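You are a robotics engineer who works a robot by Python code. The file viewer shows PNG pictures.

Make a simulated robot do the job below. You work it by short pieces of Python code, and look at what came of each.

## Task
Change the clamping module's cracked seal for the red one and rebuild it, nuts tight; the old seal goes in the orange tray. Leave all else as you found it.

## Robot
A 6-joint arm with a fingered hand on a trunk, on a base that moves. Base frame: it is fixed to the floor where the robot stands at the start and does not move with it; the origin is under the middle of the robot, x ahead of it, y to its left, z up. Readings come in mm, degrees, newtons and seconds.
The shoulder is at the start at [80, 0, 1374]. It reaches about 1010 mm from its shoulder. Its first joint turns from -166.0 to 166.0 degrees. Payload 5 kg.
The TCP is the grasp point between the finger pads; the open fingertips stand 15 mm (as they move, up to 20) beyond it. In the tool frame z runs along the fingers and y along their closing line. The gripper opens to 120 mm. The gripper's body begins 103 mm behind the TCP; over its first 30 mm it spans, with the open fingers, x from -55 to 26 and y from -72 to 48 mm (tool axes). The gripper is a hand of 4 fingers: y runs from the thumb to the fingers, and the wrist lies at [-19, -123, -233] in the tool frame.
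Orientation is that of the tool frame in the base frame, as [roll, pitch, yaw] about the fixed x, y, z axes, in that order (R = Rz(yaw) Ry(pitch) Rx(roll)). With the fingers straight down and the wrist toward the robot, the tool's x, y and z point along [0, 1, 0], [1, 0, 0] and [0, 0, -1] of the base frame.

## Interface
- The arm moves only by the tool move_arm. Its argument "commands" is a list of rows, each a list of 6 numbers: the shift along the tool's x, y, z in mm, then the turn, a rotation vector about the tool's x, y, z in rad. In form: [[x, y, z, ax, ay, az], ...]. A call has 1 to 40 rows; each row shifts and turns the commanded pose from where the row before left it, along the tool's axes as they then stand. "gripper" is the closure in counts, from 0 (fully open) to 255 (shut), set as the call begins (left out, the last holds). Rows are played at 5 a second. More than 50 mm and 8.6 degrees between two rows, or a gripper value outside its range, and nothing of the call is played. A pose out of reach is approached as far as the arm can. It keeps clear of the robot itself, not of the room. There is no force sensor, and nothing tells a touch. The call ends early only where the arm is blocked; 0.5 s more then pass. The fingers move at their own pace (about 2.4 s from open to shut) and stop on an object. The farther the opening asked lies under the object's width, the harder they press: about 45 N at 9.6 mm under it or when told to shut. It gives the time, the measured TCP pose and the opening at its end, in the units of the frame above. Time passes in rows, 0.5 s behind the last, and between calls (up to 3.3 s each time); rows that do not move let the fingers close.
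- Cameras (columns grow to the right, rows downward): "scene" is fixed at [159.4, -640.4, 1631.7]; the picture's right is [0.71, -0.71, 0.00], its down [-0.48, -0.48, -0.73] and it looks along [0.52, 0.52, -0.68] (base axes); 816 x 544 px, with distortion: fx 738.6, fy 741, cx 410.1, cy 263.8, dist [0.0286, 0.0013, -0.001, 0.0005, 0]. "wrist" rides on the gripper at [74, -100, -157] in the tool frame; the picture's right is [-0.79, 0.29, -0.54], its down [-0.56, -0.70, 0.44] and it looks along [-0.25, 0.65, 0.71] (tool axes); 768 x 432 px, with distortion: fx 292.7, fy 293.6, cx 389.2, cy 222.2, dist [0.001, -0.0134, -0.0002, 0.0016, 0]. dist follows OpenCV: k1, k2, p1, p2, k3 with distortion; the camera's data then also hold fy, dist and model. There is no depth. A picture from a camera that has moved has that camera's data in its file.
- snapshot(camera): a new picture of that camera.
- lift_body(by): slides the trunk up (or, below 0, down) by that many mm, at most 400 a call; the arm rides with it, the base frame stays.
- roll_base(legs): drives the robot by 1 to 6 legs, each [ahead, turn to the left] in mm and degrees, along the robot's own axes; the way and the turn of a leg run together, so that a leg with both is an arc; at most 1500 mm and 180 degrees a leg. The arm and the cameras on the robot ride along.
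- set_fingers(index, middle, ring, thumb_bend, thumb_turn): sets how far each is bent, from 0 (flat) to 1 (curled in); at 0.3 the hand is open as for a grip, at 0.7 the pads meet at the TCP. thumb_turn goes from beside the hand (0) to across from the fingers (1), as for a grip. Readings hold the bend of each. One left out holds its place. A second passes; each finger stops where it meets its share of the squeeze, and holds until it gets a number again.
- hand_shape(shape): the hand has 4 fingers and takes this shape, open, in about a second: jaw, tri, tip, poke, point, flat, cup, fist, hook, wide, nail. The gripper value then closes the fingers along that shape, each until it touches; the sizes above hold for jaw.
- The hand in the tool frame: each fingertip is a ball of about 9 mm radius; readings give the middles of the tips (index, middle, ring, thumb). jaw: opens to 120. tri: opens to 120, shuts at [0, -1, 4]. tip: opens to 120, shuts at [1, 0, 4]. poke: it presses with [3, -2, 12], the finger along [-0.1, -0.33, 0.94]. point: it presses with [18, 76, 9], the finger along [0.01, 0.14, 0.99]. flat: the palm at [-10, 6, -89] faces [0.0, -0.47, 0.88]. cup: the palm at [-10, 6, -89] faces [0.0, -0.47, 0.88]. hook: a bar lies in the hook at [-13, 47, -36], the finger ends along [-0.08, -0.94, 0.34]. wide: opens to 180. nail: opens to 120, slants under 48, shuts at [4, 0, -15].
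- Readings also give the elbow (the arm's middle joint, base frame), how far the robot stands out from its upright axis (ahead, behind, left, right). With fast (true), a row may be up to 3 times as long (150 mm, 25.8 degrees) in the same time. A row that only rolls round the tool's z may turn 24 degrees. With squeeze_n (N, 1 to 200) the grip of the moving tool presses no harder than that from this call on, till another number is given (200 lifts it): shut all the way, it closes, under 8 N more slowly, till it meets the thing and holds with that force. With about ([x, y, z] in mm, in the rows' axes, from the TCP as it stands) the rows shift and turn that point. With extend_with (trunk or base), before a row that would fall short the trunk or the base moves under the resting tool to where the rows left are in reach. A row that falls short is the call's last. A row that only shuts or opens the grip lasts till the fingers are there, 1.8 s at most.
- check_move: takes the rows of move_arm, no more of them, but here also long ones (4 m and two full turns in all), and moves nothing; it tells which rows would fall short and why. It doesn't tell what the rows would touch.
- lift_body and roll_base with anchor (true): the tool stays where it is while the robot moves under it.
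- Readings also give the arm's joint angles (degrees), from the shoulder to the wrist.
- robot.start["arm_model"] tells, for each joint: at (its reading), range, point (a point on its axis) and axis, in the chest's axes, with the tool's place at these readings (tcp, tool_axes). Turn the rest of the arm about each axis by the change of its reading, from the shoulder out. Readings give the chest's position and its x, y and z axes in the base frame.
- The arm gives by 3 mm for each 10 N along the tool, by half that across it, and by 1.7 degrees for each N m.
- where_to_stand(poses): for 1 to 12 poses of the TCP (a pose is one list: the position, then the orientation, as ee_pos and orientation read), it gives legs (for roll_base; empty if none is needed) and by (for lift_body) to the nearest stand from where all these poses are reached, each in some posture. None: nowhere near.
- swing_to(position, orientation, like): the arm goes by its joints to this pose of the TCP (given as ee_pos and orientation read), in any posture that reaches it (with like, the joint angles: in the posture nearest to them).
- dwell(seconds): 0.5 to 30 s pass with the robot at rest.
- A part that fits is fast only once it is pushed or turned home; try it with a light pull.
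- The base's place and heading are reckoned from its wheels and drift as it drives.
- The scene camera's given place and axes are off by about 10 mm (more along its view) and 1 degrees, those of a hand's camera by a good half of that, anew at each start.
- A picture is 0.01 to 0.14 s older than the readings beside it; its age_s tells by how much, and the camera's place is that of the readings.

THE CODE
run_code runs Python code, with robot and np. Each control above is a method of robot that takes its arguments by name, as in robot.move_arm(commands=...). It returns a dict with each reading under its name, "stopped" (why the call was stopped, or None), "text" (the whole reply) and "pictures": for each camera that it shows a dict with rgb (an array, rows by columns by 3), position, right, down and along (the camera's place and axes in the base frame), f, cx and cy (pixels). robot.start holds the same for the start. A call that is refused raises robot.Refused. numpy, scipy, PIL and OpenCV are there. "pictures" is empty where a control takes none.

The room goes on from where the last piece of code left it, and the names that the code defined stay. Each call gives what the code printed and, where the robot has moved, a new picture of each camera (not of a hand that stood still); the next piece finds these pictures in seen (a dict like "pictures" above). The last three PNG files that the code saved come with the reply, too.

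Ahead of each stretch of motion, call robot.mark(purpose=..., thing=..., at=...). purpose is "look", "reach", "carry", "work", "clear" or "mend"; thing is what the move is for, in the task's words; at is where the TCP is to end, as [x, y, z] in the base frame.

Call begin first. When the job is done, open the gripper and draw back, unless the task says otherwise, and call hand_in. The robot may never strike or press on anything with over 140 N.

Request:
begin()

```text
The code runs in /workdir/runs/start0.
t: 0.0
ee_pos: [374.4, -628.9, 973.4]
orientation: [180.0, 0.0, 89.9]
width: 119.9
shape: jaw
bend: [0.3, 0.3, 0.3, 0.3, 0.97]
fingertips: [[8.1, 68.0, 3.3], [-13.4, 68.7, 5.8], [-35.8, 68.7, -0.8], [-0.1, -68.9, 2.2]]
joint angles: [75.1, 49.7, 0.0, 58.1, 35.7, -95.6, -67.6]
elbow: [166.4, -321.9, 1138.5]
trunk travel left (down, up): [-653.0, 187.0]
robot x, y, heading: [-1.4, -1.5, -0.1]
stands out: [467.0, 296.0, 338.0, 700.0]
chest position: [0.0, 0.7, 1373.0]
chest axes: [[1.0, 0.0, 0.0], [0.0, 1.0, 0.0002], [0.0, -0.0002, 1.0]]
at 0 s; pictures: scene, wrist
```

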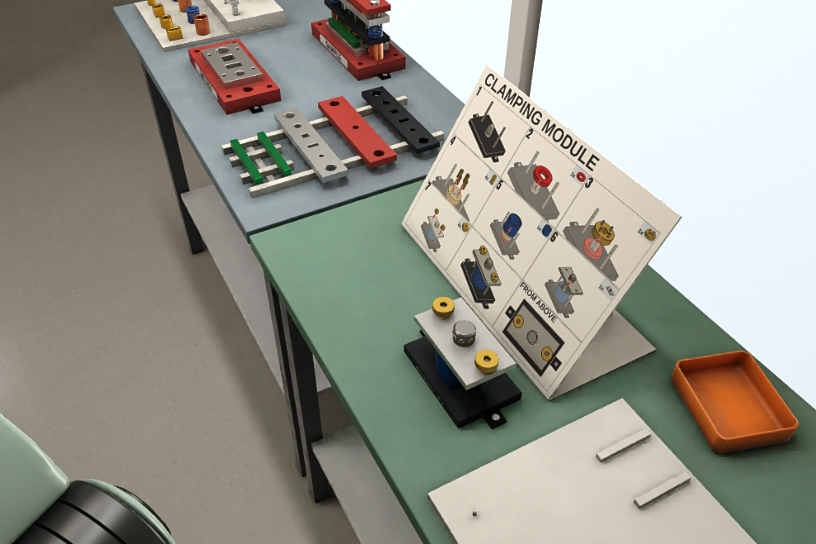

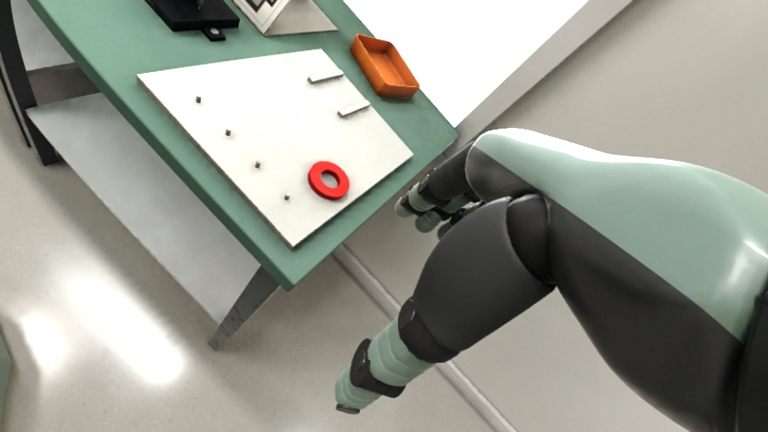

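```python
import cv2, json
from PIL import Image
s=robot.start
for k,v in s.items():
    if k!='pictures': print(k, v)
for c,p in s['pictures'].items():
    print(c,{k:v for k,v in p.items() if k!='rgb'})
def crop(p,box,sc,name):
    im=Image.fromarray(p['rgb'] if isinstance(p,dict) else p).crop(box)
    im=im.resize((int(im.width*sc),int(im.height*sc)),Image.LANCZOS); im.save(name)
sc0=s['pictures']['scene']; wr0=s['pictures']['wrist']
crop(sc0,(390,55,700,410),3.5,'card.png')
crop(sc0,(390,280,540,440),7,'mod.png')
crop(wr0,(120,0,440,260),4,'mat.png')
```

```text
stopped None
text t: 0.0
ee_pos: [374.4, -628.9, 973.4]
orientation: [180.0, 0.0, 89.9]
width: 119.9
shape: jaw
bend: [0.3, 0.3, 0.3, 0.3, 0.97]
fingertips: [[8.1, 68.0, 3.3], [-13.4, 68.7, 5.8], [-35.8, 68.7, -0.8], [-0.1, -68.9, 2.2]]
joint angles: [75.1, 49.7, 0.0, 58.1, 35.7, -95.6, -67.6]
elbow: [166.4, -321.9, 1138.5]
trunk travel left (down, up): [-653.0, 187.0]
robot x, y, heading: [-1.4, -1.5, -0.1]
stands out: [467.0, 296.0, 338.0, 700.0]
chest position: [0.0, 0.7, 1373.0]
chest axes: [[1.0, 0.0, 0.0], [0.0, 1.0, 0.0002], [0.0, -0.0002, 1.0]]
t 0.0
ee_pos [374.4, -628.9, 973.4]
orientation [180.0, 0.0, 89.9]
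width 119.9
shape jaw
bend [0.3, 0.3, 0.3, 0.3, 0.97]
fingertips [[8.1, 68.0, 3.3], [-13.4, 68.7, 5.8], [-35.8, 68.7, -0.8], [-0.1, -68.9, 2.2]]
joint angles [75.1, 49.7, 0.0, 58.1, 35.7, -95.6, -67.6]
elbow [166.4, -321.9, 1138.5]
trunk travel left (down, up) [-653.0, 187.0]
robot x, y, heading [-1.4, -1.5, -0.1]
stands out [467.0, 296.0, 338.0, 700.0]
chest position [0.0, 0.7, 1373.0]
chest axes [[1.0, 0.0, 0.0], [0.0, 1.0, 0.0002], [0.0, -0.0002, 1.0]]
arm_model {'at': [75.13, 49.74, 0.0, 58.12, 35.75, -95.62, -67.58], 'range': [[-164.0, 164.0], [-66.0, 124.0], [0.0, 0.0], [2.0, 147.0], [-164.0, 164.0], [-115.0, 115.0], [-172.0, 172.0]], 'point': [[79.9, 0.3, 105.1], [79.9, 0.3, 0.1], [103.9, -89.8, -78.8], [166.1, -324.2, -233.4], [195.7, -435.7, -236.9], [252.2, -648.3, -166.0], [294.3, -648.3, -221.9]], 'axis': [[0.0, -0.0002, -1.0], [-0.9665, -0.2567, 0.0], [0.0, 0.0, 0.0], [-0.9665, -0.2567, 0.0], [0.2443, -0.9199, 0.3068], [-0.7384, -0.3816, -0.5561], [0.6016, -0.0002, -0.7988]], 'slides': [False, False, False, False, False, False, False], 'tcp': [375.1, -628.9, -399.0], 'tool_axes': [[0.0, 1.0, -0.0003], [1.0, 0.0, -0.0002], [-0.0002, -0.0003, -1.0]]}
scene {'position': array([ 159.4, -640.4, 1631.7]), 'right': array([ 0.7062, -0.708 ,  0.    ]), 'down': array([-0.4808, -0.4795, -0.7341]), 'along': array([ 0.5197,  0.5184, -0.679 ]), 'f': 738.6, 'cx': 410.1, 'cy': 263.8, 'fy': 741.0, 'dist': array([ 0.0286,  0.0013, -0.001 ,  0.0005,  0.    ]), 'model': 'radial', 'age_s': 0.029}
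wrist {'position': array([ 275.1, -556.3, 1131.9]), 'right': array([ 0.2868, -0.7903,  0.5414]), 'down': array([-0.7009, -0.5583, -0.4438]), 'along': array([ 0.653 , -0.2522, -0.7141]), 'f': 292.7, 'cx': 389.2, 'cy': 222.2, 'fy': 293.6, 'dist': array([ 0.001 , -0.0134, -0.0002,  0.0016,  0.    ]), 'model': 'radial', 'age_s': 0.038}
at 0 s; pictures: card.png, mod.png, mat.png
```

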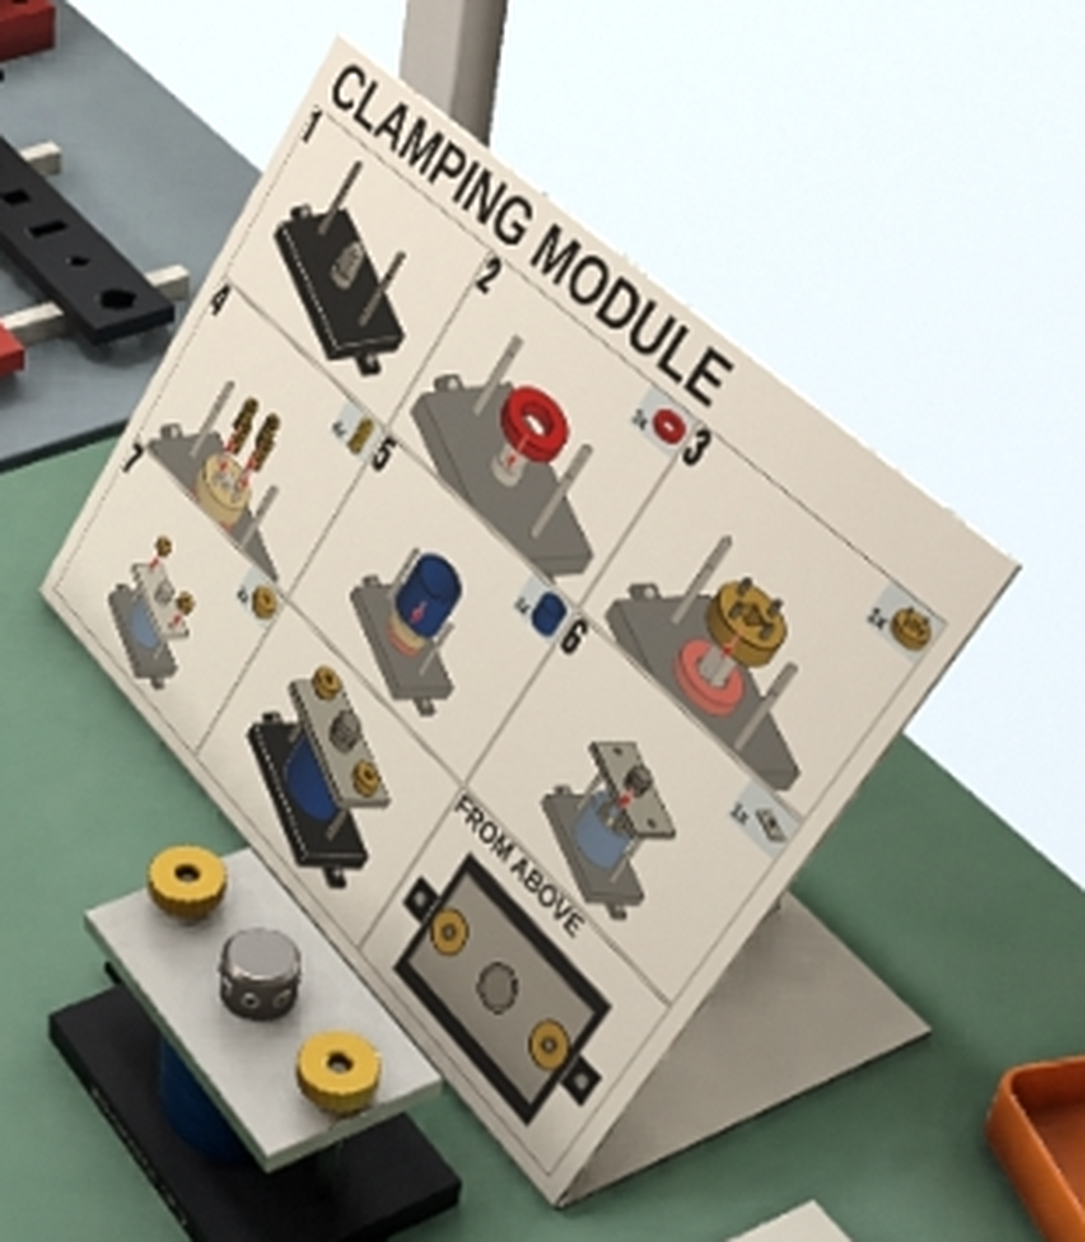

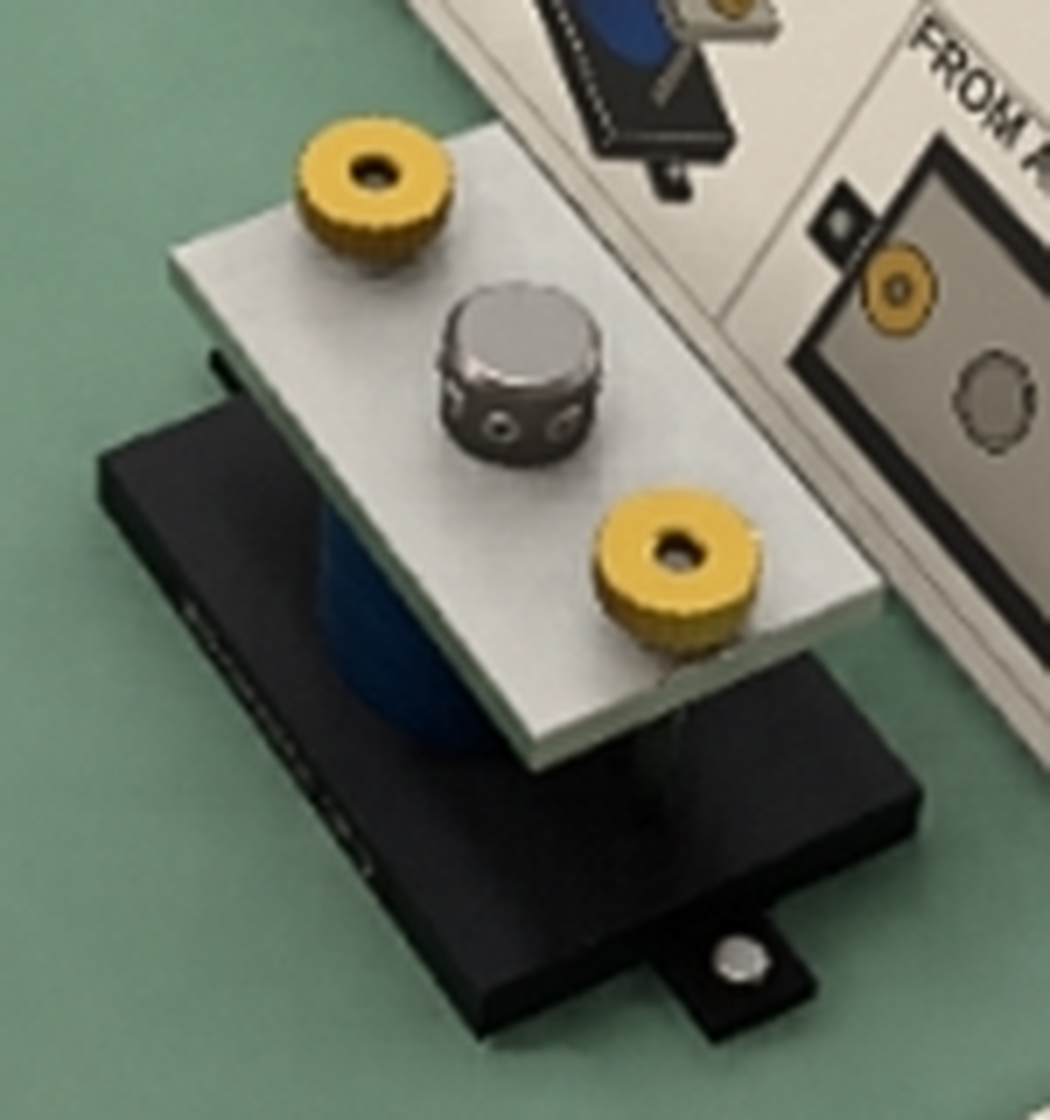

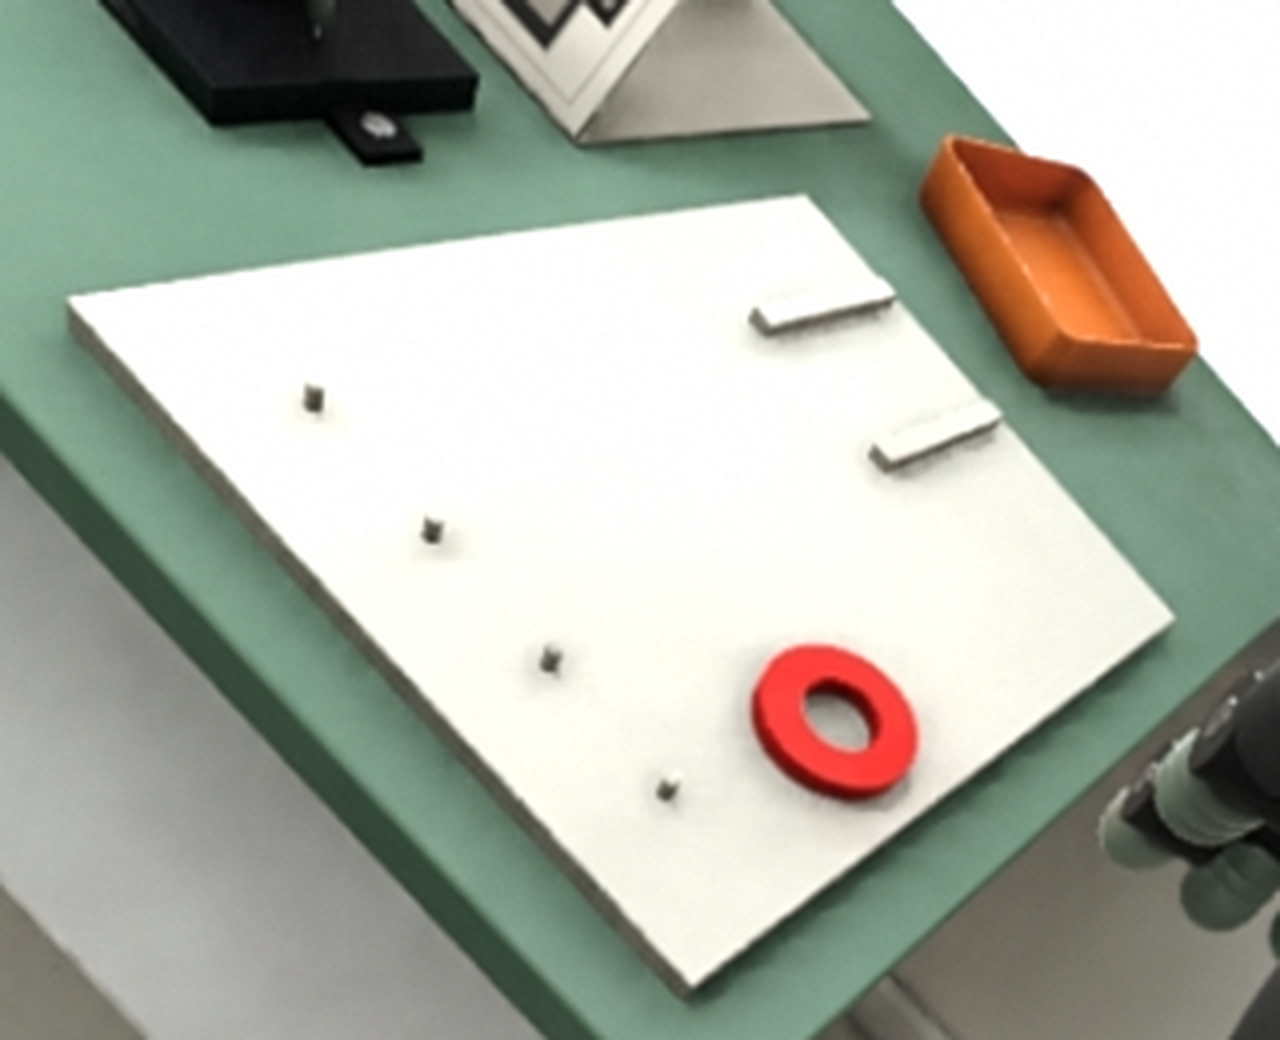

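```python
from scipy.spatial.transform import Rotation as Rot
np.set_printoptions(precision=2,suppress=True,linewidth=160)
def snap(cam,n=1):
    ps=[robot.snapshot(camera=cam)['pictures'][cam] for i in range(n)]
    p=dict(ps[-1]); 
    if n>1: p['rgb']=np.clip(np.mean([q['rgb'].astype(float) for q in ps],0)+.5,0,255).astype(np.uint8)
    return p
def Kof(p): return np.array([[p['f'],0,p['cx']],[0,p['fy'],p['cy']],[0,0,1.]])
def Rof(p): return np.array([p['right'],p['down'],p['along']]).T
def ray(p,uv):
    x=cv2.undistortPoints(np.array([[uv]],float),Kof(p),np.array(p['dist'],float))[0,0]
    d=Rof(p)@np.array([x[0],x[1],1]); return np.array(p['position'],float),d/np.linalg.norm(d)
def onz(p,uv,z):
    o,d=ray(p,uv); return o+d*(z-o[2])/d[2]
def proj(p,X):
    X=np.atleast_2d(np.array(X,float)); Xc=(X-p['position'])@Rof(p)
    return cv2.projectPoints(Xc,np.zeros(3),np.zeros(3),Kof(p),np.array(p['dist'],float))[0][:,0]
def tri(obs):
    A=np.zeros((3,3));b=np.zeros(3);rs=[ray(p,uv) for p,uv in obs]
    for o,d in rs:
        M=np.eye(3)-np.outer(d,d);A+=M;b+=M@o
    X=np.linalg.solve(A,b)
    return X,[float(np.linalg.norm(np.cross(X-o,d))) for o,d in rs]
S0=snap('scene',6); W0=snap('wrist',6)
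def w(u,v): return (120+u/4-.5,v/4-.5)
src=np.float32([[487,65],[682,217],[550,399],[401,224]])
H=cv2.getPerspectiveTransform(src,np.float32([[0,0],[1500,0],[1500,1200],[0,1200]]))
Image.fromarray(cv2.warpPerspective(S0['rgb'],H,(1500,1200),flags=cv2.INTER_CUBIC)).save('card.png')
pairs={'matNL':((428,493),w(68,298)),'matFL':((623,398.5),w(806,194)),'peg1':((475,514),w(314,398)),'cardcorner':((550,399),w(580,143)),'cardback':((655.5,349),w(870,121)),'screw':((495.5,416.5),w(379,125)),'baseNR':((458.7,421),w(210,91)),'baseFR':((521.3,392.4),w(477,76))}
for k,(a,b) in pairs.items(): print(k,*tri([(S0,a),(W0,b)]))
crop(S0,(400,330,816,544),3.5,'a.png')
```

```text
matNL [ 499.93 -335.63  843.8 ] [3.733685384796809, 3.7336853847968503]
matFL [ 776.23 -421.47  843.57] [2.3900843904978823, 2.390084390497763]
peg1 [ 513.43 -394.98  853.36] [2.7931289578331464, 2.7931289578331473]
cardcorner [ 716.9  -351.61  832.19] [3.7164284199555184, 3.7164284199555473]
cardback [ 893.49 -403.26  829.55] [3.564134273758081, 3.564134273757981]
screw [ 640.73 -321.2   839.26] [3.8966657244994267, 3.896665724499233]
baseNR [ 601.75 -292.28  840.44] [3.67852769207776, 3.6785276920778034]
baseFR [ 690.26 -322.91  844.98] [3.6746177187525433, 3.674617718752871]
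at 0 s; pictures: card.png, a.png
```

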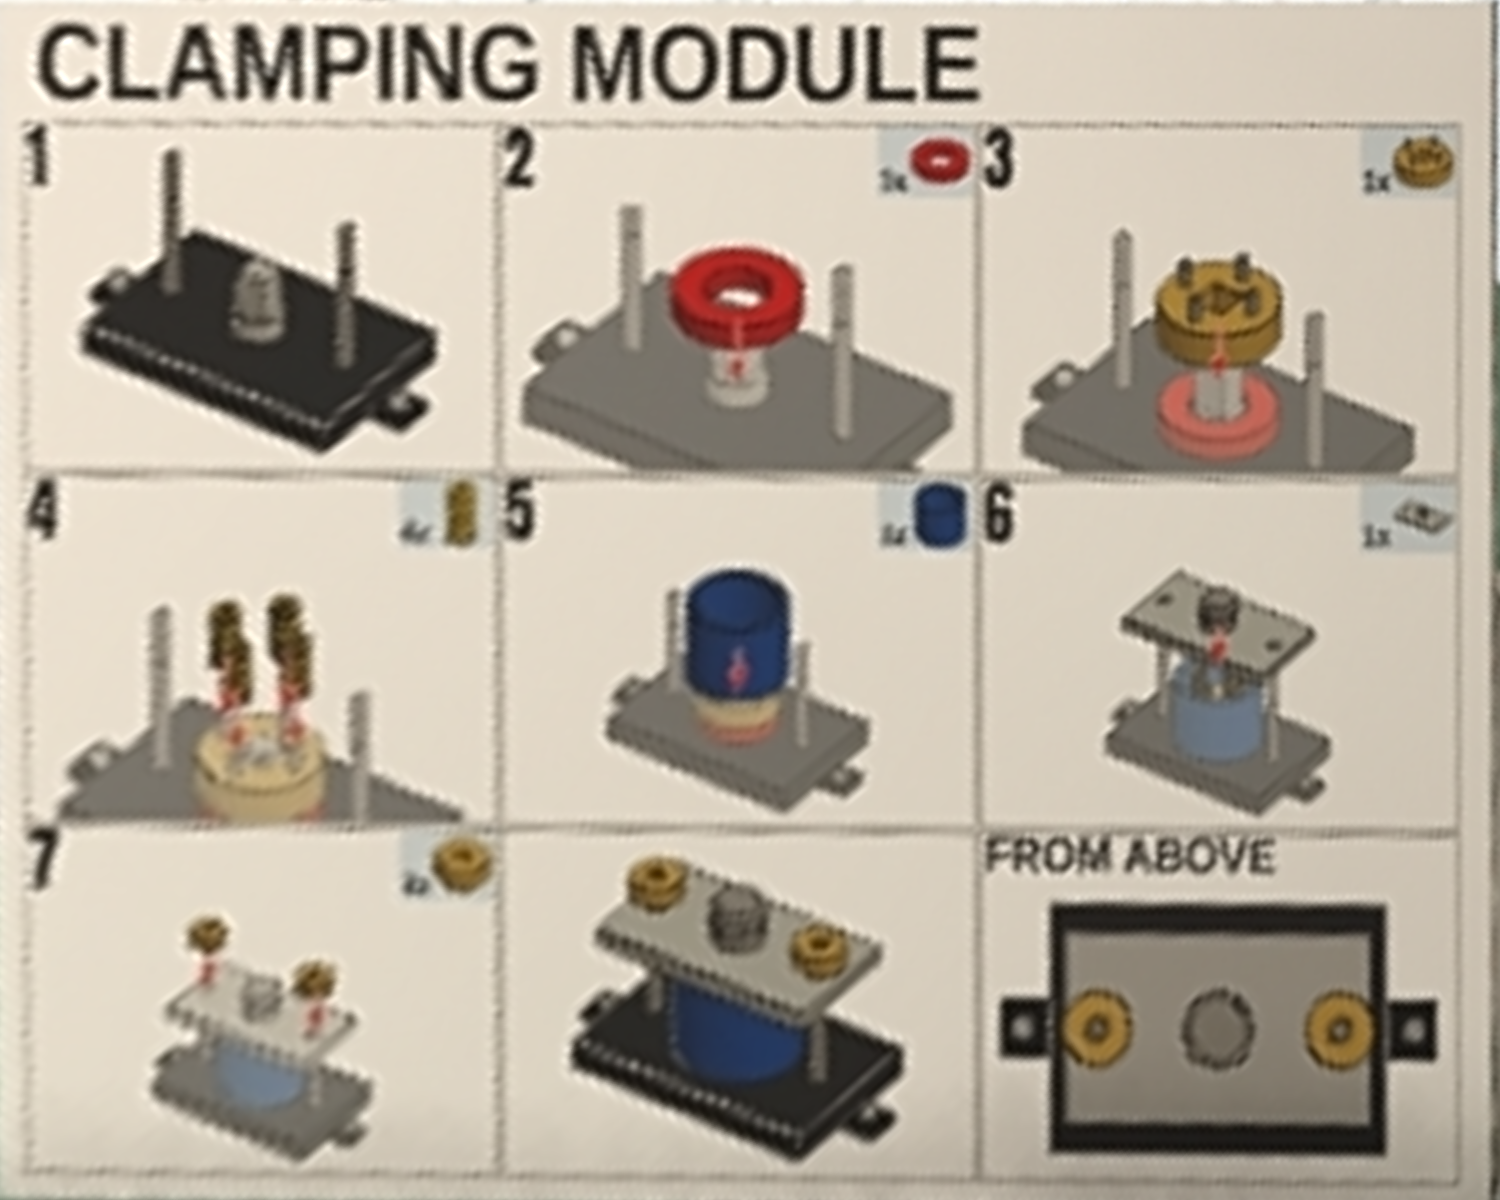

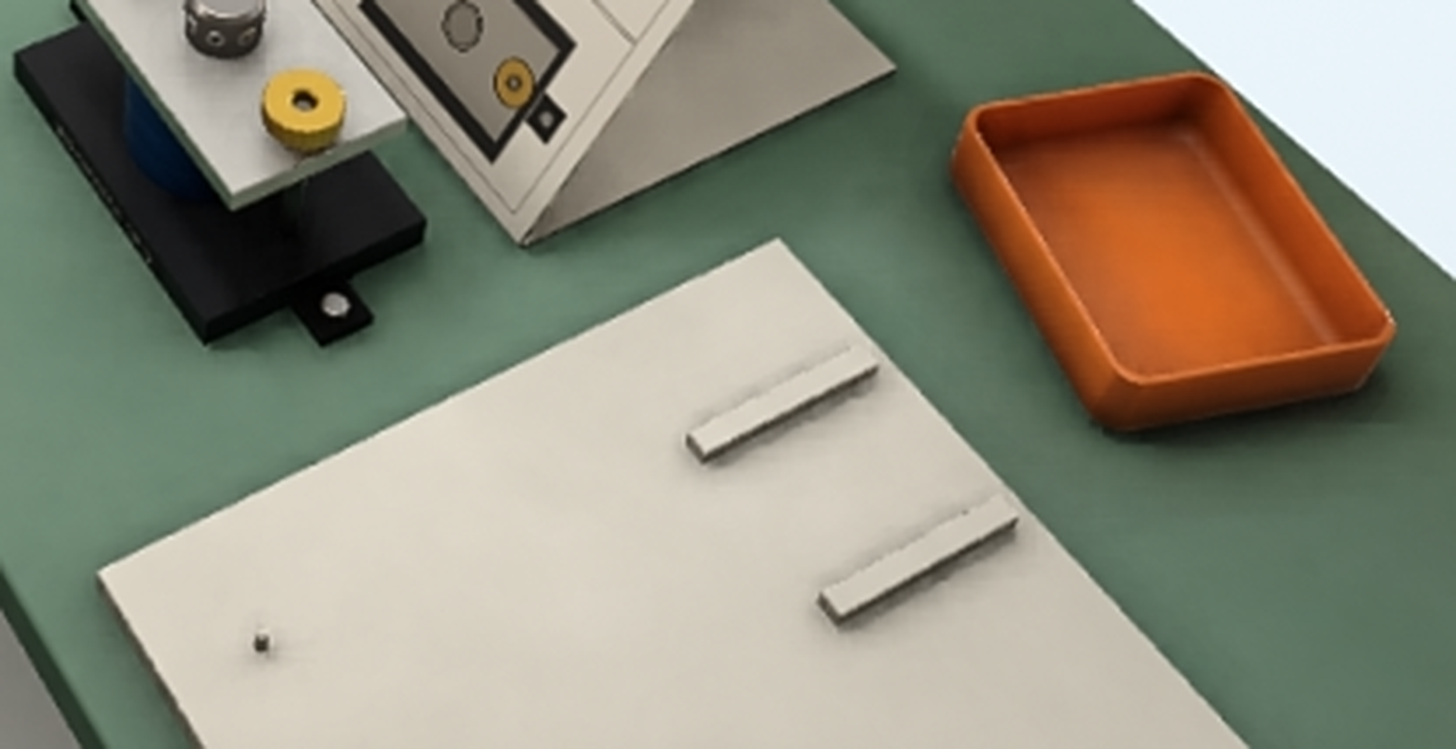

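```python
def m(u,v): return (390+(u+.5)/7-.5,280+(v+.5)/7-.5)
def a_(u,v): return (400+(u+.5)/3.5-.5,330+(v+.5)/3.5-.5)
zb=843
bc=[onz(S0,m(*q),zb) for q in [(98,455),(484,992),(920,790)]]
print('base',bc,np.linalg.norm(bc[0]-bc[1]),np.linalg.norm(bc[2]-bc[1]),(bc[0]+bc[2])/2)
print('base ang',np.degrees(np.arctan2(*(bc[0]-bc[1])[1::-1])),np.degrees(np.arctan2(*(bc[2]-bc[1])[1::-1])))
C=(bc[0]+bc[2])/2
for z in range(890,950,10):
    pc=[onz(S0,m(*q),z) for q in [(168,252),(532,738),(884,582)]]
    n=[onz(S0,m(*q),z+15) for q in [(374,170),(679,548)]]
    print(z,(pc[0]+pc[2])/2,np.linalg.norm(pc[0]-pc[1]),np.linalg.norm(pc[2]-pc[1]),'nuts',(n[0]+n[1])/2,np.linalg.norm(n[0]-n[1]), 'knob',onz(S0,m(520,330),z+20))
for k,q in {'matNL':(68,298),'matFL':(806,194),'matFR':(1174,617),'matNR':(692,987),'p1':(314,410),'p2':(432,541),'p3':(550,671),'p4':(667,798),'seal':(838,712)}.items(): print(k,onz(W0,w(*q),843+(10 if k=='seal' else 0)))
for k,q,z in [('r1a',(697,440),852),('r1b',(866,357),852),('r2a',(830,602),852),('r2b',(1005,510),852),('t1',(972,108),860),('t2',(1212,72),860),('t3',(1395,328),860),('t4',(1125,385),860)]: print(k,onz(S0,a_(*q),z))
for k,q in {'edge1':(251,236),'edge2':(425,543),'cardBL':(401,224),'cardBR':(550,399)}.items(): print(k,onz(S0,q,830))
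print('cardTR',tri([(S0,(682,217)),(S0,(682.1,217))]) if 0 else '')
# FK
AM=robot.start['arm_model']
def fk(q,chain=False):
    T=np.eye(4);pts=[]
    for i in range(7):
        ax=np.array(AM['axis'][i],float);pt=np.array(AM['point'][i],float)
        pts.append((T@np.r_[pt,1])[:3])
        if not ax.any(): continue
        R=Rot.from_rotvec(ax/np.linalg.norm(ax)*np.radians(q[i]-AM['at'][i])).as_matrix()
        M=np.eye(4);M[:3,:3]=R;M[:3,3]=pt-R@pt;T=T@M
    E=np.eye(4);E[:3,:3]=Rot.from_matrix(np.array(AM['tool_axes']).T).as_matrix();E[:3,3]=AM['tcp']
    return (T@E,pts) if chain else T@E
print(fk(AM['at']))
print(fk([0,0,0,0,0,0,0],True))
```

```text
base [array([ 638.47, -149.53,  843.  ]), array([ 597.74, -290.83,  843.  ]), array([ 689.76, -318.48,  843.  ])] 147.05248342116627 96.08653932642699 [ 664.12 -234.01  843.  ]
base ang 73.91926603620185 -16.725963755050543
890 [ 673.6  -227.27  890.  ] 135.52209064575834 75.93647114932591 nuts [ 675.14 -226.51  905.  ] 108.77303429295007 knob [ 675.63 -225.5   910.  ]
900 [ 666.67 -232.84  900.  ] 133.6949086227604 74.91265463120102 nuts [ 668.04 -232.21  915.  ] 107.27622633515514 knob [ 668.48 -231.25  920.  ]
910 [ 659.74 -238.41  910.  ] 131.86772659976245 73.8888381130761 nuts [ 660.95 -237.9   925.  ] 105.77941837736041 knob [ 661.32 -237.    930.  ]
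920 [ 652.8  -243.98  920.  ] 130.04054457676446 72.8650215949512 nuts [ 653.85 -243.6   935.  ] 104.28261041956561 knob [ 654.17 -242.75  940.  ]
930 [ 645.87 -249.55  930.  ] 128.21336255376647 71.8412050768263 nuts [ 646.75 -249.29  945.  ] 102.78580246177077 knob [ 647.02 -248.5   950.  ]
940 [ 638.94 -255.12  940.  ] 126.38618053076846 70.81738855870131 nuts [ 639.65 -254.99  955.  ] 101.2889945039759 knob [ 639.86 -254.24  960.  ]
matNL [ 503.31 -337.55  843.  ]
matFL [ 777.1  -423.68  843.  ]
matFR [ 703.12 -651.25  843.  ]
matNR [ 430.66 -567.63  843.  ]
p1 [ 520.11 -394.24  843.  ]
p2 [ 505.47 -440.61  843.  ]
p3 [ 490.93 -486.92  843.  ]
p4 [ 476.85 -532.91  843.  ]
seal [ 532.93 -557.93  853.  ]
r1a [ 676.24 -447.65  852.  ]
r1b [ 747.16 -470.51  852.  ]
r2a [ 655.82 -513.12  852.  ]
r2b [ 726.97 -536.11  852.  ]
t1 [ 868.37 -440.13  860.  ]
t2 [ 949.9  -496.02  860.  ]
t3 [ 883.73 -596.6   860.  ]
t4 [ 794.65 -541.52  860.  ]
edge1 [634.05 207.02 830.  ]
edge2 [ 455.99 -368.28  830.  ]
cardBL [832.29  52.61 830.  ]
cardBR [ 717.31 -347.24  830.  ]
cardTR 
[[  -0.     1.    -0.   375.1]
 [   1.    -0.    -0.  -628.9]
 [  -0.    -0.    -1.  -399. ]
 [   0.     0.     0.     1. ]]
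(array([[   -0.  ,     0.8 ,    -0.6 ,    37.79],
       [    1.  ,    -0.  ,    -0.  ,    19.59],
       [   -0.  ,    -0.6 ,    -0.8 , -1006.93],
       [    0.  ,     0.  ,     0.  ,     1.  ]]), [array([ 79.9,   0.3, 105.1]), array([79.88,  0.28,  0.1 ]), array([  79.9 ,    0.33, -122.04]), array([ 118.6 ,    0.24, -407.03]), array([  79.86,    0.21, -515.75]), array([  79.81,    0.19, -746.87]), array([  79.8 ,    0.18, -816.85])])
at 0 s; pictures: none, as the robot has not moved
```

```python
from scipy.optimize import least_squares
RNG=np.array(AM['range'])
def Rdown(psi,tilt=0):
    # tool y points along heading psi (deg); tilt>0 leans the fingers toward +y
    R=Rot.from_euler('xyz',[180,0,90+psi],degrees=True).as_matrix()
    return R@Rot.from_euler('x',-tilt,degrees=True).as_matrix()
E0,P0=fk([0]*7,True)
AX0=[]
_T=fk([0]*7)
def axes_at(q):
    T=np.eye(3);out=[]
    for i in range(7):
        ax=np.array(AM['axis'][i],float)
        out.append(T@ax)
        if ax.any(): T=T@Rot.from_rotvec(ax/np.linalg.norm(ax)*np.radians(q[i]-AM['at'][i])).as_matrix()
    return np.array(out)
print(axes_at([0]*7))
WT=E0[:3,:3].T@(P0[5]-E0[:3,3]); print(WT)
L1v=P0[3]-P0[1];L2v=P0[5]-P0[3];L1=np.linalg.norm(L1v);L2=np.linalg.norm(L2v);print(L1,L2)
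def ik(pos,R,chest,head,flip=-1):
    Rh=Rot.from_euler('z',head,degrees=True).as_matrix()
    p=Rh.T@(np.array(pos)-chest);Rc=Rh.T@R
    W=p+Rc@WT-P0[1]
    q1=-np.degrees(np.arctan2(W[1],W[0]));r=np.hypot(W[0],W[1]);D=np.linalg.norm(W)
    if D>L1+L2-1: return None
    a1=np.arctan2(L1v[0],-L1v[2]);a2=np.arctan2(L2v[0],-L2v[2])
    e=np.arccos((D*D-L1*L1-L2*L2)/(2*L1*L2))
    th=np.arctan2(r,-W[2]);t1=th-np.arctan2(L2*np.sin(e),L1+L2*np.cos(e))
    q2=np.degrees(t1-a1);q4=np.degrees(e+a1-a2)
    R3=fk([q1,q2,0,q4,0,0,0])[:3,:3]
    M=E0[:3,:3]@R3.T@Rc@E0[:3,:3].T  # Rz(-q5)Ry(-q6)Rz(-q7)
    e3=-Rot.from_matrix(M).as_euler('ZYZ',degrees=True)
    if np.sign(e3[1])!=flip: e3=np.array([e3[0]+180,-e3[1],e3[2]+180])
    e3=(e3+180)%360-180
    return np.array([q1,q2,0,q4,*e3])
print(ik([374.4,-628.9,973.4],Rdown(0),np.array([0,0,1373.]),0))
```

```text
[[ 0. -0. -1.]
 [ 0. -1.  0.]
 [ 0.  0.  0.]
 [ 0. -1.  0.]
 [-0. -0. -1.]
 [ 0. -1.  0.]
 [-0. -0. -1.]]
[ -19.46 -122.94 -232.98]
408.9656953828768 342.0502632763234
[ 75.18  49.7    0.    58.12  35.78 -95.63 -67.62]
at 0 s; pictures: none, as the robot has not moved
```

```python
ang=np.radians(-17); U=np.array([np.cos(ang),np.sin(ang),0]);V=np.array([-np.sin(ang),np.cos(ang),0])
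Cm=np.array([664,-234,0.])
def okq(q,mg=3): return q is not None and all(RNG[i,0]+mg<=q[i]<=RNG[i,1]-mg for i in (0,1,3,4,5,6))
def ranges(pos,chest,head,flip,tilt=0):
    out=[];cur=None;pq=None
    for psi in range(-220,221,4):
        q=ik(pos,Rdown(psi,tilt),chest,head,flip)
        good=okq(q)
        if good and cur is not None and np.abs(q-pq).max()<40: cur[1]=psi
        else:
            if cur: out.append(tuple(cur))
            cur=[psi,psi] if good else None
        pq=q
    if cur: out.append(tuple(cur))
    return out
pts={'nutL':Cm+53*V+[0,0,912],'nutR':Cm-53*V+[0,0,912],'low':Cm+[0,0,850],'peg4':np.array([477,-533,880]),'peg1':np.array([520,-394,880]),'rails':np.array([701,-492,880]),'tray':np.array([876,-518,860])}
for bx,by,hd in [(0,0,0),(120,-100,-40),(130,-130,-45),(150,-60,-22)]:
  for cz in (1373,1250,1450,1550):
    print(bx,by,hd,cz)
    for k,p in pts.items():
        print('   ',k,ranges(p,np.array([bx,by,cz]),hd,-1),ranges(p,np.array([bx,by,cz]),hd,1))
```

```text
0 0 0 1373
    nutL [(-108, 104)] [(-108, -48), (12, 104)]
    nutR [(-160, -160), (-120, 88), (200, 200)] [(-160, -160), (-120, -56), (0, 88), (200, 200)]
    low [(-144, 84), (216, 220)] [(-144, -52), (4, 84), (216, 220)]
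    peg4 [(-164, 40), (196, 220)] [(-164, -84), (-28, 40), (196, 220)]
    peg1 [(-132, 64), (100, 100)] [(-132, -72), (-16, 64), (100, 100)]
    rails [(-88, -8)] [(-88, -64), (-16, -8)]
    tray [] []
0 0 0 1250
    nutL [(-76, 52)] [(-76, -48), (8, 52)]
    nutR [(-88, 44)] [(-88, -56), (0, 44)]
    low [(-96, 68)] [(-96, -52), (4, 68)]
    peg4 [(-132, 56)] [(-132, -84), (-24, 56)]
    peg1 [(-100, 24)] [(-100, -72), (-16, 24)]
    rails [(-104, 12)] [(-104, -68), (-12, 12)]
    tray [] []
0 0 0 1450
    nutL [(-136, 84)] [(-136, -48), (8, 84)]
    nutR [(-140, 72), (220, 220)] [(-140, -56), (0, 72), (220, 220)]
    low [(-124, 64)] [(-124, -48), (4, 64)]
    peg4 [(-148, 24), (212, 220)] [(-148, -80), (-28, 24), (212, 220)]
    peg1 [(-172, 72), (188, 220)] [(-172, -72), (-16, 72), (188, 220)]
    rails [(-56, -40)] []
    tray [] []
0 0 0 1550
    nutL [(-112, 60)] [(-112, -44), (4, 60)]
    nutR [(-116, 44)] [(-116, -52), (-4, 44)]
    low [(-92, 32)] [(-92, -44), (-4, 32)]
    peg4 [(-120, -4)] [(-120, -76), (-32, -4)]
    peg1 [(-140, 40), (220, 220)] [(-140, -68), (-20, 40), (220, 220)]
    rails [] []
    tray [] []
120 -100 -40 1373
    nutL [(-72, 68)] [(-72, -32), (20, 68)]
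    nutR [(-80, 52)] [(-80, -44), (8, 52)]
    low [(-92, 76)] [(-92, -40), (16, 76)]
    peg4 [(-124, 24)] [(-124, -80), (-28, 24)]
    peg1 [(-104, 32)] [(-104, -64), (-12, 32)]
    rails [(-168, -168), (-136, 84), (192, 192)] [(-168, -168), (-136, -64), (-8, 84), (192, 192)]
    tray [(-76, 0)] [(-76, -56), (-4, 0)]
120 -100 -40 1250
    nutL [(-16, 12)] []
    nutR [] []
    low [(-56, 40)] [(-56, -36), (16, 40)]
    peg4 [(-84, -16)] [(-84, -80), (-28, -16)]
    peg1 [(-56, -20)] []
    rails [(-100, 44)] [(-100, -64), (-8, 44)]
    tray [(-96, 24)] [(-96, -60), (0, 24)]
120 -100 -40 1450
    nutL [(-88, 88)] [(-88, -32), (20, 88)]
    nutR [(-100, 72)] [(-100, -44), (8, 72)]
    low [(-112, 104)] [(-112, -36), (12, 104)]
    peg4 [(-144, 48), (216, 220)] [(-144, -80), (-28, 48), (216, 220)]
    peg1 [(-120, 52)] [(-120, -64), (-12, 52)]
    rails [(-148, 64), (212, 220)] [(-148, -60), (-8, 64), (212, 220)]
    tray [] []
120 -100 -40 1550
    nutL [(-220, -196), (-128, 164)] [(-220, -220), (-128, -32), (20, 140)]
    nutR [(-132, 132)] [(-132, -44), (8, 128)]
    low [(-152, 116), (208, 220)] [(-144, -32), (8, 116), (216, 220)]
    peg4 [(-216, 112), (144, 220)] [(-192, -76), (-32, 88), (168, 220)]
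    peg1 [(-152, 92), (208, 220)] [(-152, -60), (-16, 92), (208, 220)]
    rails [(-120, 36)] [(-120, -56), (-12, 36)]
    tray [] []
130 -130 -45 1373
    nutL [(-64, 68)] [(-64, -28), (24, 68)]
    nutR [(-76, 56)] [(-76, -40), (12, 56)]
    low [(-84, 80)] [(-84, -36), (20, 80)]
    peg4 [(-120, 24)] [(-120, -80), (-24, 24)]
    peg1 [(-96, 32)] [(-96, -60), (-8, 32)]
    rails [(-124, 104)] [(-124, -60), (-4, 104)]
    tray [(-84, 16)] [(-84, -52), (0, 16)]
130 -130 -45 1250
    nutL [(-4, 8)] []
    nutR [] []
    low [(-52, 44)] [(-52, -32), (20, 44)]
    peg4 [(-76, -24)] [(-76, -76), (-28, -24)]
    peg1 [] []
    rails [(-92, 36)] [(-92, -60), (-4, 36)]
    tray [(-104, 36)] [(-104, -56), (4, 36)]
130 -130 -45 1450
    nutL [(-84, 92)] [(-84, -28), (24, 92)]
    nutR [(-96, 76)] [(-96, -40), (12, 76)]
    low [(-104, 104)] [(-104, -32), (16, 104)]
    peg4 [(-136, 44)] [(-136, -76), (-28, 44)]
    peg1 [(-116, 52)] [(-116, -60), (-12, 52)]
    rails [(-160, 80), (200, 220)] [(-160, -60), (-4, 80), (200, 220)]
    tray [(-64, -8)] [(-64, -48), (-8, -8)]
130 -130 -45 1550
    nutL [(-220, -192), (-120, 168)] [(-220, -216), (-120, -24), (24, 144)]
    nutR [(-124, 120)] [(-124, -40), (8, 120)]
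    low [(-160, 128), (200, 220)] [(-144, -28), (12, 128), (216, 220)]
    peg4 [(-176, 108), (184, 220)] [(-176, -76), (-28, 92), (184, 220)]
    peg1 [(-144, 88), (216, 220)] [(-144, -56), (-12, 88), (216, 220)]
    rails [(-128, 48)] [(-128, -56), (-8, 48)]
    tray [] []
150 -60 -22 1373
    nutL [(-76, 52)] [(-76, -40), (12, 52)]
    nutR [(-88, 40)] [(-88, -52), (0, 40)]
    low [(-96, 64)] [(-96, -48), (8, 64)]
    peg4 [(-136, 20)] [(-136, -88), (-36, 20)]
    peg1 [(-112, 24)] [(-112, -72), (-24, 24)]
    rails [(-172, -172), (-144, 76), (188, 188), (216, 220)] [(-172, -172), (-144, -72), (-12, 76), (188, 188), (216, 220)]
    tray [(-84, 0)] [(-84, -60), (-12, 0)]
150 -60 -22 1250
    nutL [] []
    nutR [] []
    low [(-64, 28)] [(-64, -44), (4, 28)]
    peg4 [(-100, -16)] [(-100, -88), (-36, -16)]
    peg1 [(-64, -28)] []
    rails [(-108, 36)] [(-108, -68), (-12, 36)]
    tray [(-104, 20)] [(-104, -64), (-4, 20)]
150 -60 -22 1450
    nutL [(-92, 76)] [(-92, -40), (12, 76)]
    nutR [(-108, 60)] [(-108, -52), (0, 60)]
    low [(-116, 88)] [(-116, -44), (4, 88)]
    peg4 [(-156, 44), (204, 220)] [(-156, -88), (-36, 44), (204, 220)]
    peg1 [(-132, 44)] [(-132, -72), (-24, 44)]
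    rails [(-152, 56), (208, 220)] [(-152, -68), (-16, 56), (208, 220)]
    tray [(-52, -32)] [(-52, -52)]
150 -60 -22 1550
    nutL [(-124, 116)] [(-124, -36), (12, 116)]
    nutR [(-136, 104)] [(-136, -52), (-4, 104)]
    low [(-220, -216), (-180, 144), (180, 220)] [(-156, -40), (0, 120), (204, 220)]
    peg4 [(-208, 68), (152, 220)] [(-196, -84), (-40, 68), (164, 220)]
    peg1 [(-164, 84), (196, 220)] [(-164, -72), (-28, 84), (196, 220)]
    rails [(-124, 28)] [(-124, -64), (-20, 28)]
    tray [] []
at 0 s; pictures: none, as the robot has not moved
```

```python
for z in (0,150,300): print('robot base edge',z,onz(W0,(9,365),z),onz(W0,(3,430),z))
print('skirt',onz(W0,(335,258),0),onz(W0,(505,430),0))
print('leg foot',onz(W0,(214,349),0),onz(W0,(48,164),0),onz(S0,(316,503),0),onz(S0,(304,477),0))
print('table corner',onz(W0,(287,285),830),onz(W0,(458,131),830))
for z in (150,200,250): print('shelf',z,onz(W0,(26,107),z),onz(S0,(311,445),z))
BR=onz(S0,(550,399),830);BL=onz(S0,(401,224),830)
vv=(BL-BR)/np.linalg.norm(BL-BR)
for px,B in (((682,217),BR),((487,65),BL)):
    o,d=ray(S0,px);t=((B-o)@vv)/(d@vv);X=o+t*d;print('card top',X,'u',X@U,B@U,'lean',np.degrees(np.arctan2((X-B)@U,X[2]-830)))
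def ranges1(pos,chest,head): return [r for r in ranges(pos,chest,head,-1) if r[1]-r[0]>10 and r[0]<60]
for L,th in [(150,-30),(160,-35),(170,-40)]:
    t=np.radians(th);bx,by=L/t*np.sin(t),L/t*(1-np.cos(t))
    for cz in (1250,1373,1480,1550):
        print((round(bx),round(by),th),cz,{k:ranges1(p,np.array([bx,by,cz]),th) for k,p in pts.items()})
```

```text
robot base edge 0 [ 198.83 -183.19    0.  ] [  75.06 -266.88    0.  ]
robot base edge 150 [ 208.93 -232.63  150.  ] [ 101.57 -305.24  150.  ]
robot base edge 300 [ 219.04 -282.08  300.  ] [ 128.08 -343.59  300.  ]
skirt [ 945.31 -782.82    0.  ] [  647.78 -1892.59     0.  ]
leg foot [ 436.27 -573.11    0.  ] [674.13 167.09   0.  ] [649.71 168.78   0.  ] [673.53 243.85   0.  ]
table corner [ 396.78 -585.1   830.  ] [ 905.23 -733.92  830.  ]
shelf 150 [723.98 245.65 150.  ] [690.51 216.16 150.  ]
shelf 200 [701.13 204.82 200.  ] [672.59 187.25 200.  ]
shelf 250 [678.27 163.98 250.  ] [654.67 158.35 250.  ]
card top [ 862.61 -389.03 1081.27] u 938.6619790232332 787.4887085158742 lean 31.032503674794224
card top [ 978.8    10.48 1083.54] u 932.9627011367588 780.540515318226 lean 31.01344719288058
(143, -38, -30) 1250 {'nutL': [], 'nutR': [], 'low': [(-64, 28)], 'peg4': [(-104, -12)], 'peg1': [(-68, -24)], 'rails': [(-112, 44)], 'tray': [(-96, 12)]}
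(143, -38, -30) 1373 {'nutL': [(-76, 56)], 'nutR': [(-92, 44)], 'low': [(-100, 64)], 'peg4': [(-136, 24)], 'peg1': [(-116, 24)], 'rails': [(-164, 64)], 'tray': [(-76, -12)]}
(143, -38, -30) 1480 {'nutL': [(-104, 84)], 'nutR': [(-116, 72)], 'low': [(-128, 108)], 'peg4': [(-172, 108)], 'peg1': [(-140, 56)], 'rails': [(-140, 40)], 'tray': []}
(143, -38, -30) 1550 {'nutL': [(-128, 124)], 'nutR': [(-140, 116)], 'low': [(-172, 116)], 'peg4': [(-192, 56)], 'peg1': [(-168, 96)], 'rails': [(-116, 20)], 'tray': []}
(150, -47, -35) 1250 {'nutL': [], 'nutR': [], 'low': [(-64, 28)], 'peg4': [(-100, -16)], 'peg1': [(-64, -24)], 'rails': [(-108, 40)], 'tray': [(-100, 16)]}
(150, -47, -35) 1373 {'nutL': [(-76, 56)], 'nutR': [(-88, 44)], 'low': [(-96, 64)], 'peg4': [(-136, 24)], 'peg1': [(-112, 24)], 'rails': [(-144, 72)], 'tray': [(-80, -4)]}
(150, -47, -35) 1480 {'nutL': [(-100, 84)], 'nutR': [(-112, 72)], 'low': [(-128, 104)], 'peg4': [(-164, 64)], 'peg1': [(-136, 52)], 'rails': [(-144, 48)], 'tray': []}
(150, -47, -35) 1550 {'nutL': [(-124, 120)], 'nutR': [(-136, 108)], 'low': [(-176, 128)], 'peg4': [(-204, 68)], 'peg1': [(-164, 88)], 'rails': [(-124, 24)], 'tray': []}
(157, -57, -40) 1250 {'nutL': [], 'nutR': [], 'low': [(-60, 28)], 'peg4': [(-96, -20)], 'peg1': [(-60, -28)], 'rails': [(-104, 36)], 'tray': [(-104, 24)]}
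(157, -57, -40) 1373 {'nutL': [(-72, 56)], 'nutR': [(-84, 44)], 'low': [(-92, 64)], 'peg4': [(-132, 20)], 'peg1': [(-108, 24)], 'rails': [(-136, 80)], 'tray': [(-84, 4)]}
(157, -57, -40) 1480 {'nutL': [(-100, 84)], 'nutR': [(-112, 72)], 'low': [(-124, 104)], 'peg4': [(-160, 56)], 'peg1': [(-136, 52)], 'rails': [(-148, 52)], 'tray': []}
(157, -57, -40) 1550 {'nutL': [(-120, 120)], 'nutR': [(-132, 104)], 'low': [(-176, 144)], 'peg4': [(-216, 80)], 'peg1': [(-160, 84)], 'rails': [(-128, 32)], 'tray': []}
at 0 s; pictures: none, as the robot has not moved
```

```python
LOG=[]
def pose(r):
    return np.array(r['ee_pos'],float),Rot.from_euler('xyz',r['orientation'],degrees=True).as_matrix()
def show(r):
    global last
    last=r
    print({k:r.get(k) for k in ('t','stopped','ee_pos','orientation','width','shape','bend','fingertips','joint angles','elbow','chest position','robot x, y, heading')})
    return r
robot.mark(purpose='reach',thing='right nut',at=[649,-285,914])
r=show(robot.roll_base(legs=[[150,-30]],anchor=True))
r=show(robot.lift_body(by=170,anchor=True))
r=show(robot.hand_shape(shape='tri'))
print(r['text'])
```

```text
{'t': 5.2, 'stopped': None, 'ee_pos': [372.4, -632.6, 974.2], 'orientation': [-180.0, 0.1, 89.6], 'width': 119.8, 'shape': 'jaw', 'bend': [0.3, 0.3, 0.3, 0.3, 0.97], 'fingertips': [[8.1, 68.0, 3.3], [-13.4, 68.7, 5.8], [-35.8, 68.7, -0.8], [-0.1, -68.9, 2.2]], 'joint angles': [56.0, 34.5, 0.0, 87.5, 40.6, -112.7, -66.4], 'elbow': [228.4, -342.7, 1062.9], 'chest position': [143.2, -39.4, 1374.8], 'robot x, y, heading': [143.2, -40.6, -30.2]}
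{'t': 8.3, 'stopped': None, 'ee_pos': [371.3, -632.6, 973.5], 'orientation': [-180.0, 0.1, 89.6], 'width': 119.8, 'shape': 'jaw', 'bend': [0.3, 0.3, 0.3, 0.3, 0.97], 'fingertips': [[8.1, 68.0, 3.3], [-13.4, 68.7, 5.8], [-35.8, 68.7, -0.8], [-0.1, -68.9, 2.2]], 'joint angles': [56.0, 28.7, 0.0, 68.1, 36.9, -93.0, -82.5], 'elbow': [225.0, -309.0, 1205.6], 'chest position': [141.8, -39.0, 1542.5], 'robot x, y, heading': [143.2, -40.6, -30.2]}
{'t': 9.2, 'stopped': None, 'ee_pos': [371.3, -632.6, 973.9], 'orientation': [-180.0, 0.1, 89.6], 'width': 118.6, 'shape': 'tri', 'bend': [0.31, 0.3, 0.92, 0.3, 0.97], 'fingertips': [[10.9, 68.4, 3.6], [-10.8, 68.8, 4.5], [-33.3, -8.8, -59.3], [-0.3, -70.5, 2.2]], 'joint angles': [56.0, 28.7, 0.0, 68.2, 36.9, -93.0, -82.5], 'elbow': [226.6, -308.5, 1201.2], 'chest position': [141.8, -39.2, 1542.5], 'robot x, y, heading': [143.2, -40.6, -30.2]}
t: 9.2
ee_pos: [371.3, -632.6, 973.9]
orientation: [-180.0, 0.1, 89.6]
width: 118.6
shape: tri
bend: [0.31, 0.3, 0.92, 0.3, 0.97]
fingertips: [[10.9, 68.4, 3.6], [-10.8, 68.8, 4.5], [-33.3, -8.8, -59.3], [-0.3, -70.5, 2.2]]
joint angles: [56.0, 28.7, 0.0, 68.2, 36.9, -93.0, -82.5]
elbow: [226.6, -308.5, 1201.2]
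trunk travel left (down, up): [-823.0, 17.0]
robot x, y, heading: [143.2, -40.6, -30.2]
stands out: [588.0, 296.0, 338.0, 537.0]
chest position: [141.8, -39.2, 1542.5]
chest axes: [[0.8642, -0.5032, 0.0], [0.5032, 0.8642, 0.0002], [-0.0001, -0.0002, 1.0]]
at 9 s; pictures: scene, wrist
```

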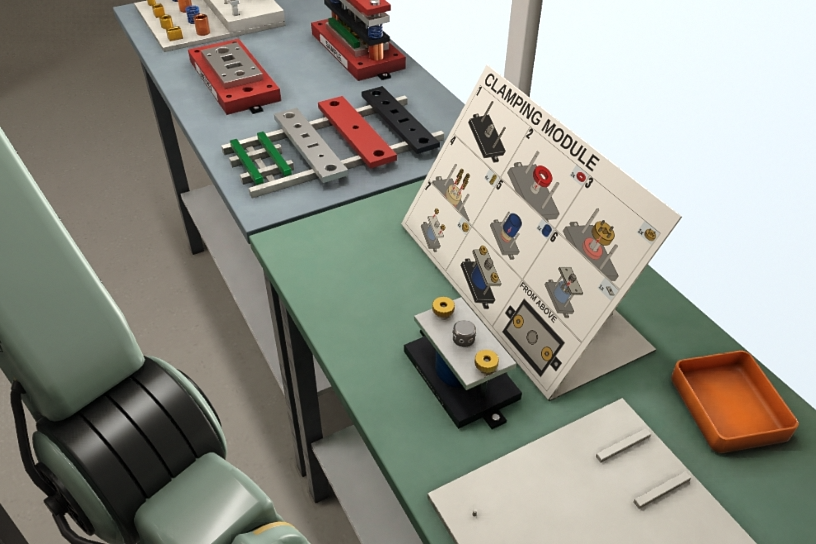

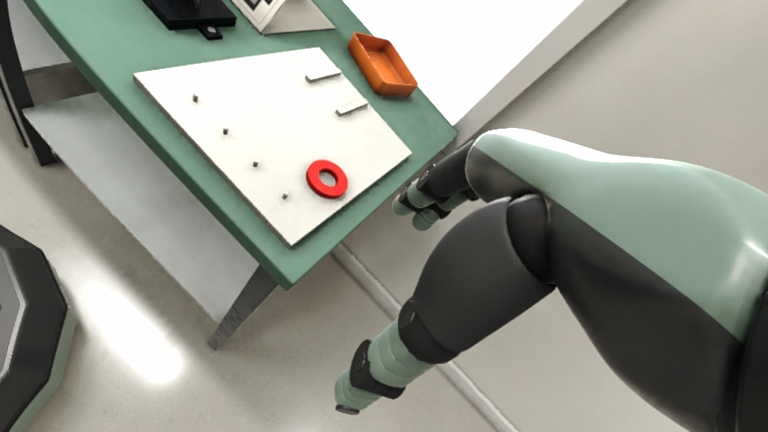

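```python
from scipy.spatial.transform import Slerp
from scipy.interpolate import PchipInterpolator
# nominal camera mount, from the start readings
def psi_of(R): return np.degrees(np.arctan2(R[1,1],R[0,1]))
cmd=list(pose(last))
def rows_for(poses,start=None):
    p,R=start or cmd; rows=[]
    for p2,R2 in poses:
        rows.append([*map(float,R.T@(p2-p)),*map(float,Rot.from_matrix(R.T@R2).as_rotvec())]);p,R=p2,R2
    return rows
def path(wps,step=35,rot=7.5,ease=True,start=None,blend=0):
    """wps: list of (pos, R or psi); straight pieces, eased at both ends, corners rounded by blend mm"""
    p0,R0=start or cmd
    P=[np.array(p0,float)]+[np.array(w[0],float) for w in wps]
    Rs=[R0]+[Rdown(w[1]) if np.isscalar(w[1]) else w[1] for w in wps]
    st=[(w[2] if len(w)>2 else step) for w in wps]
    cost=[max(np.linalg.norm(P[i+1]-P[i])/st[i],np.degrees(Rot.from_matrix(Rs[i].T@Rs[i+1]).magnitude())/rot,1e-3) for i in range(len(wps))]
    T=np.r_[0,np.cumsum(cost)];tot=T[-1]
    sl=Slerp(T,Rot.from_matrix(np.array(Rs)))
    n=int(np.ceil(tot+(1.0 if ease else 0)))
    wts=np.ones(n)
    if ease and n>2: wts[0]=wts[-1]=.5
    ts=np.cumsum(wts)/wts.sum()*tot
    def at(t): return np.array([np.interp(t,T,[q[k] for q in P]) for k in range(3)])
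    out=[]
    for t in ts:
        b=min(blend,t,tot-t)
        p=np.mean([at(t+d) for d in np.linspace(-b,b,9)],0) if b>0 else at(t)
        out.append((p,sl(min(t,tot)).as_matrix()))
    return out
def play(poses,quiet=False,**kw):
    global cmd,last
    rows=rows_for(poses)
    for i in range(0,len(rows),40):
        r=robot.move_arm(commands=rows[i:i+40],**kw);last=r
        cmd=[poses[min(i+39,len(rows)-1)][0].copy(),poses[min(i+39,len(rows)-1)][1].copy()]
        if r['stopped']: print('STOPPED',r['stopped'],r['text']);break
    p,R=pose(r)
    LOG.append((r['t'],cmd[0].copy(),cmd[1].copy(),p,R,r['width']))
    if not quiet: print('t',r['t'],'pos',p,'psi %.1f'%psi_of(R),'dpos',p-cmd[0],'drot',np.degrees(Rot.from_matrix(R@cmd[1].T).as_rotvec()),'w',r['width'],'tips',r['fingertips'],'q',r['joint angles'],'chest',r['chest position'])
    return r
def go(wps,step=35,rot=7.5,ease=True,blend=0,**kw): return play(path(wps,step,rot,ease,blend=blend),**kw)
def hold(n=1,**kw): return play([(cmd[0].copy(),cmd[1].copy())]*n,**kw)
def gval(wd): return int(round(np.clip(255*(1-wd/120),0,255)))
VIEWS={}
def rec(name,n=4,scene=True):
    r=robot.snapshot(camera='wrist')
    v={'W':snap('wrist',n),'r':{k:x for k,x in (r if 'ee_pos' in r else last).items() if k!='pictures'}}
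    if scene: v['S']=snap('scene',n)
    VIEWS[name]=v;return v
rec('v0')
robot.mark(purpose='reach',thing='right nut',at=[649,-285,914])
go([([520,-450,975],0)],gripper=gval(80))
rec('v1')
print(robot.snapshot(camera='wrist')['text'])
```

```text
t 11.3 pos [ 519.9 -446.6  976. ] psi -0.0 dpos [-0.1  3.4  1. ] drot [ 0.1 -0.1 -0. ] w 81.2 tips [[10.8, 49.8, 4.4], [-11.3, 49.4, 5.1], [-32.8, -8.0, -64.6], [0.0, -50.2, 3.3]] q [34.3, 7.8, 0.0, 99.6, 32.9, -89.6, -59.4] chest [141.8, -39.0, 1542.5]
taken
at 11 s; pictures: scene, wrist
```

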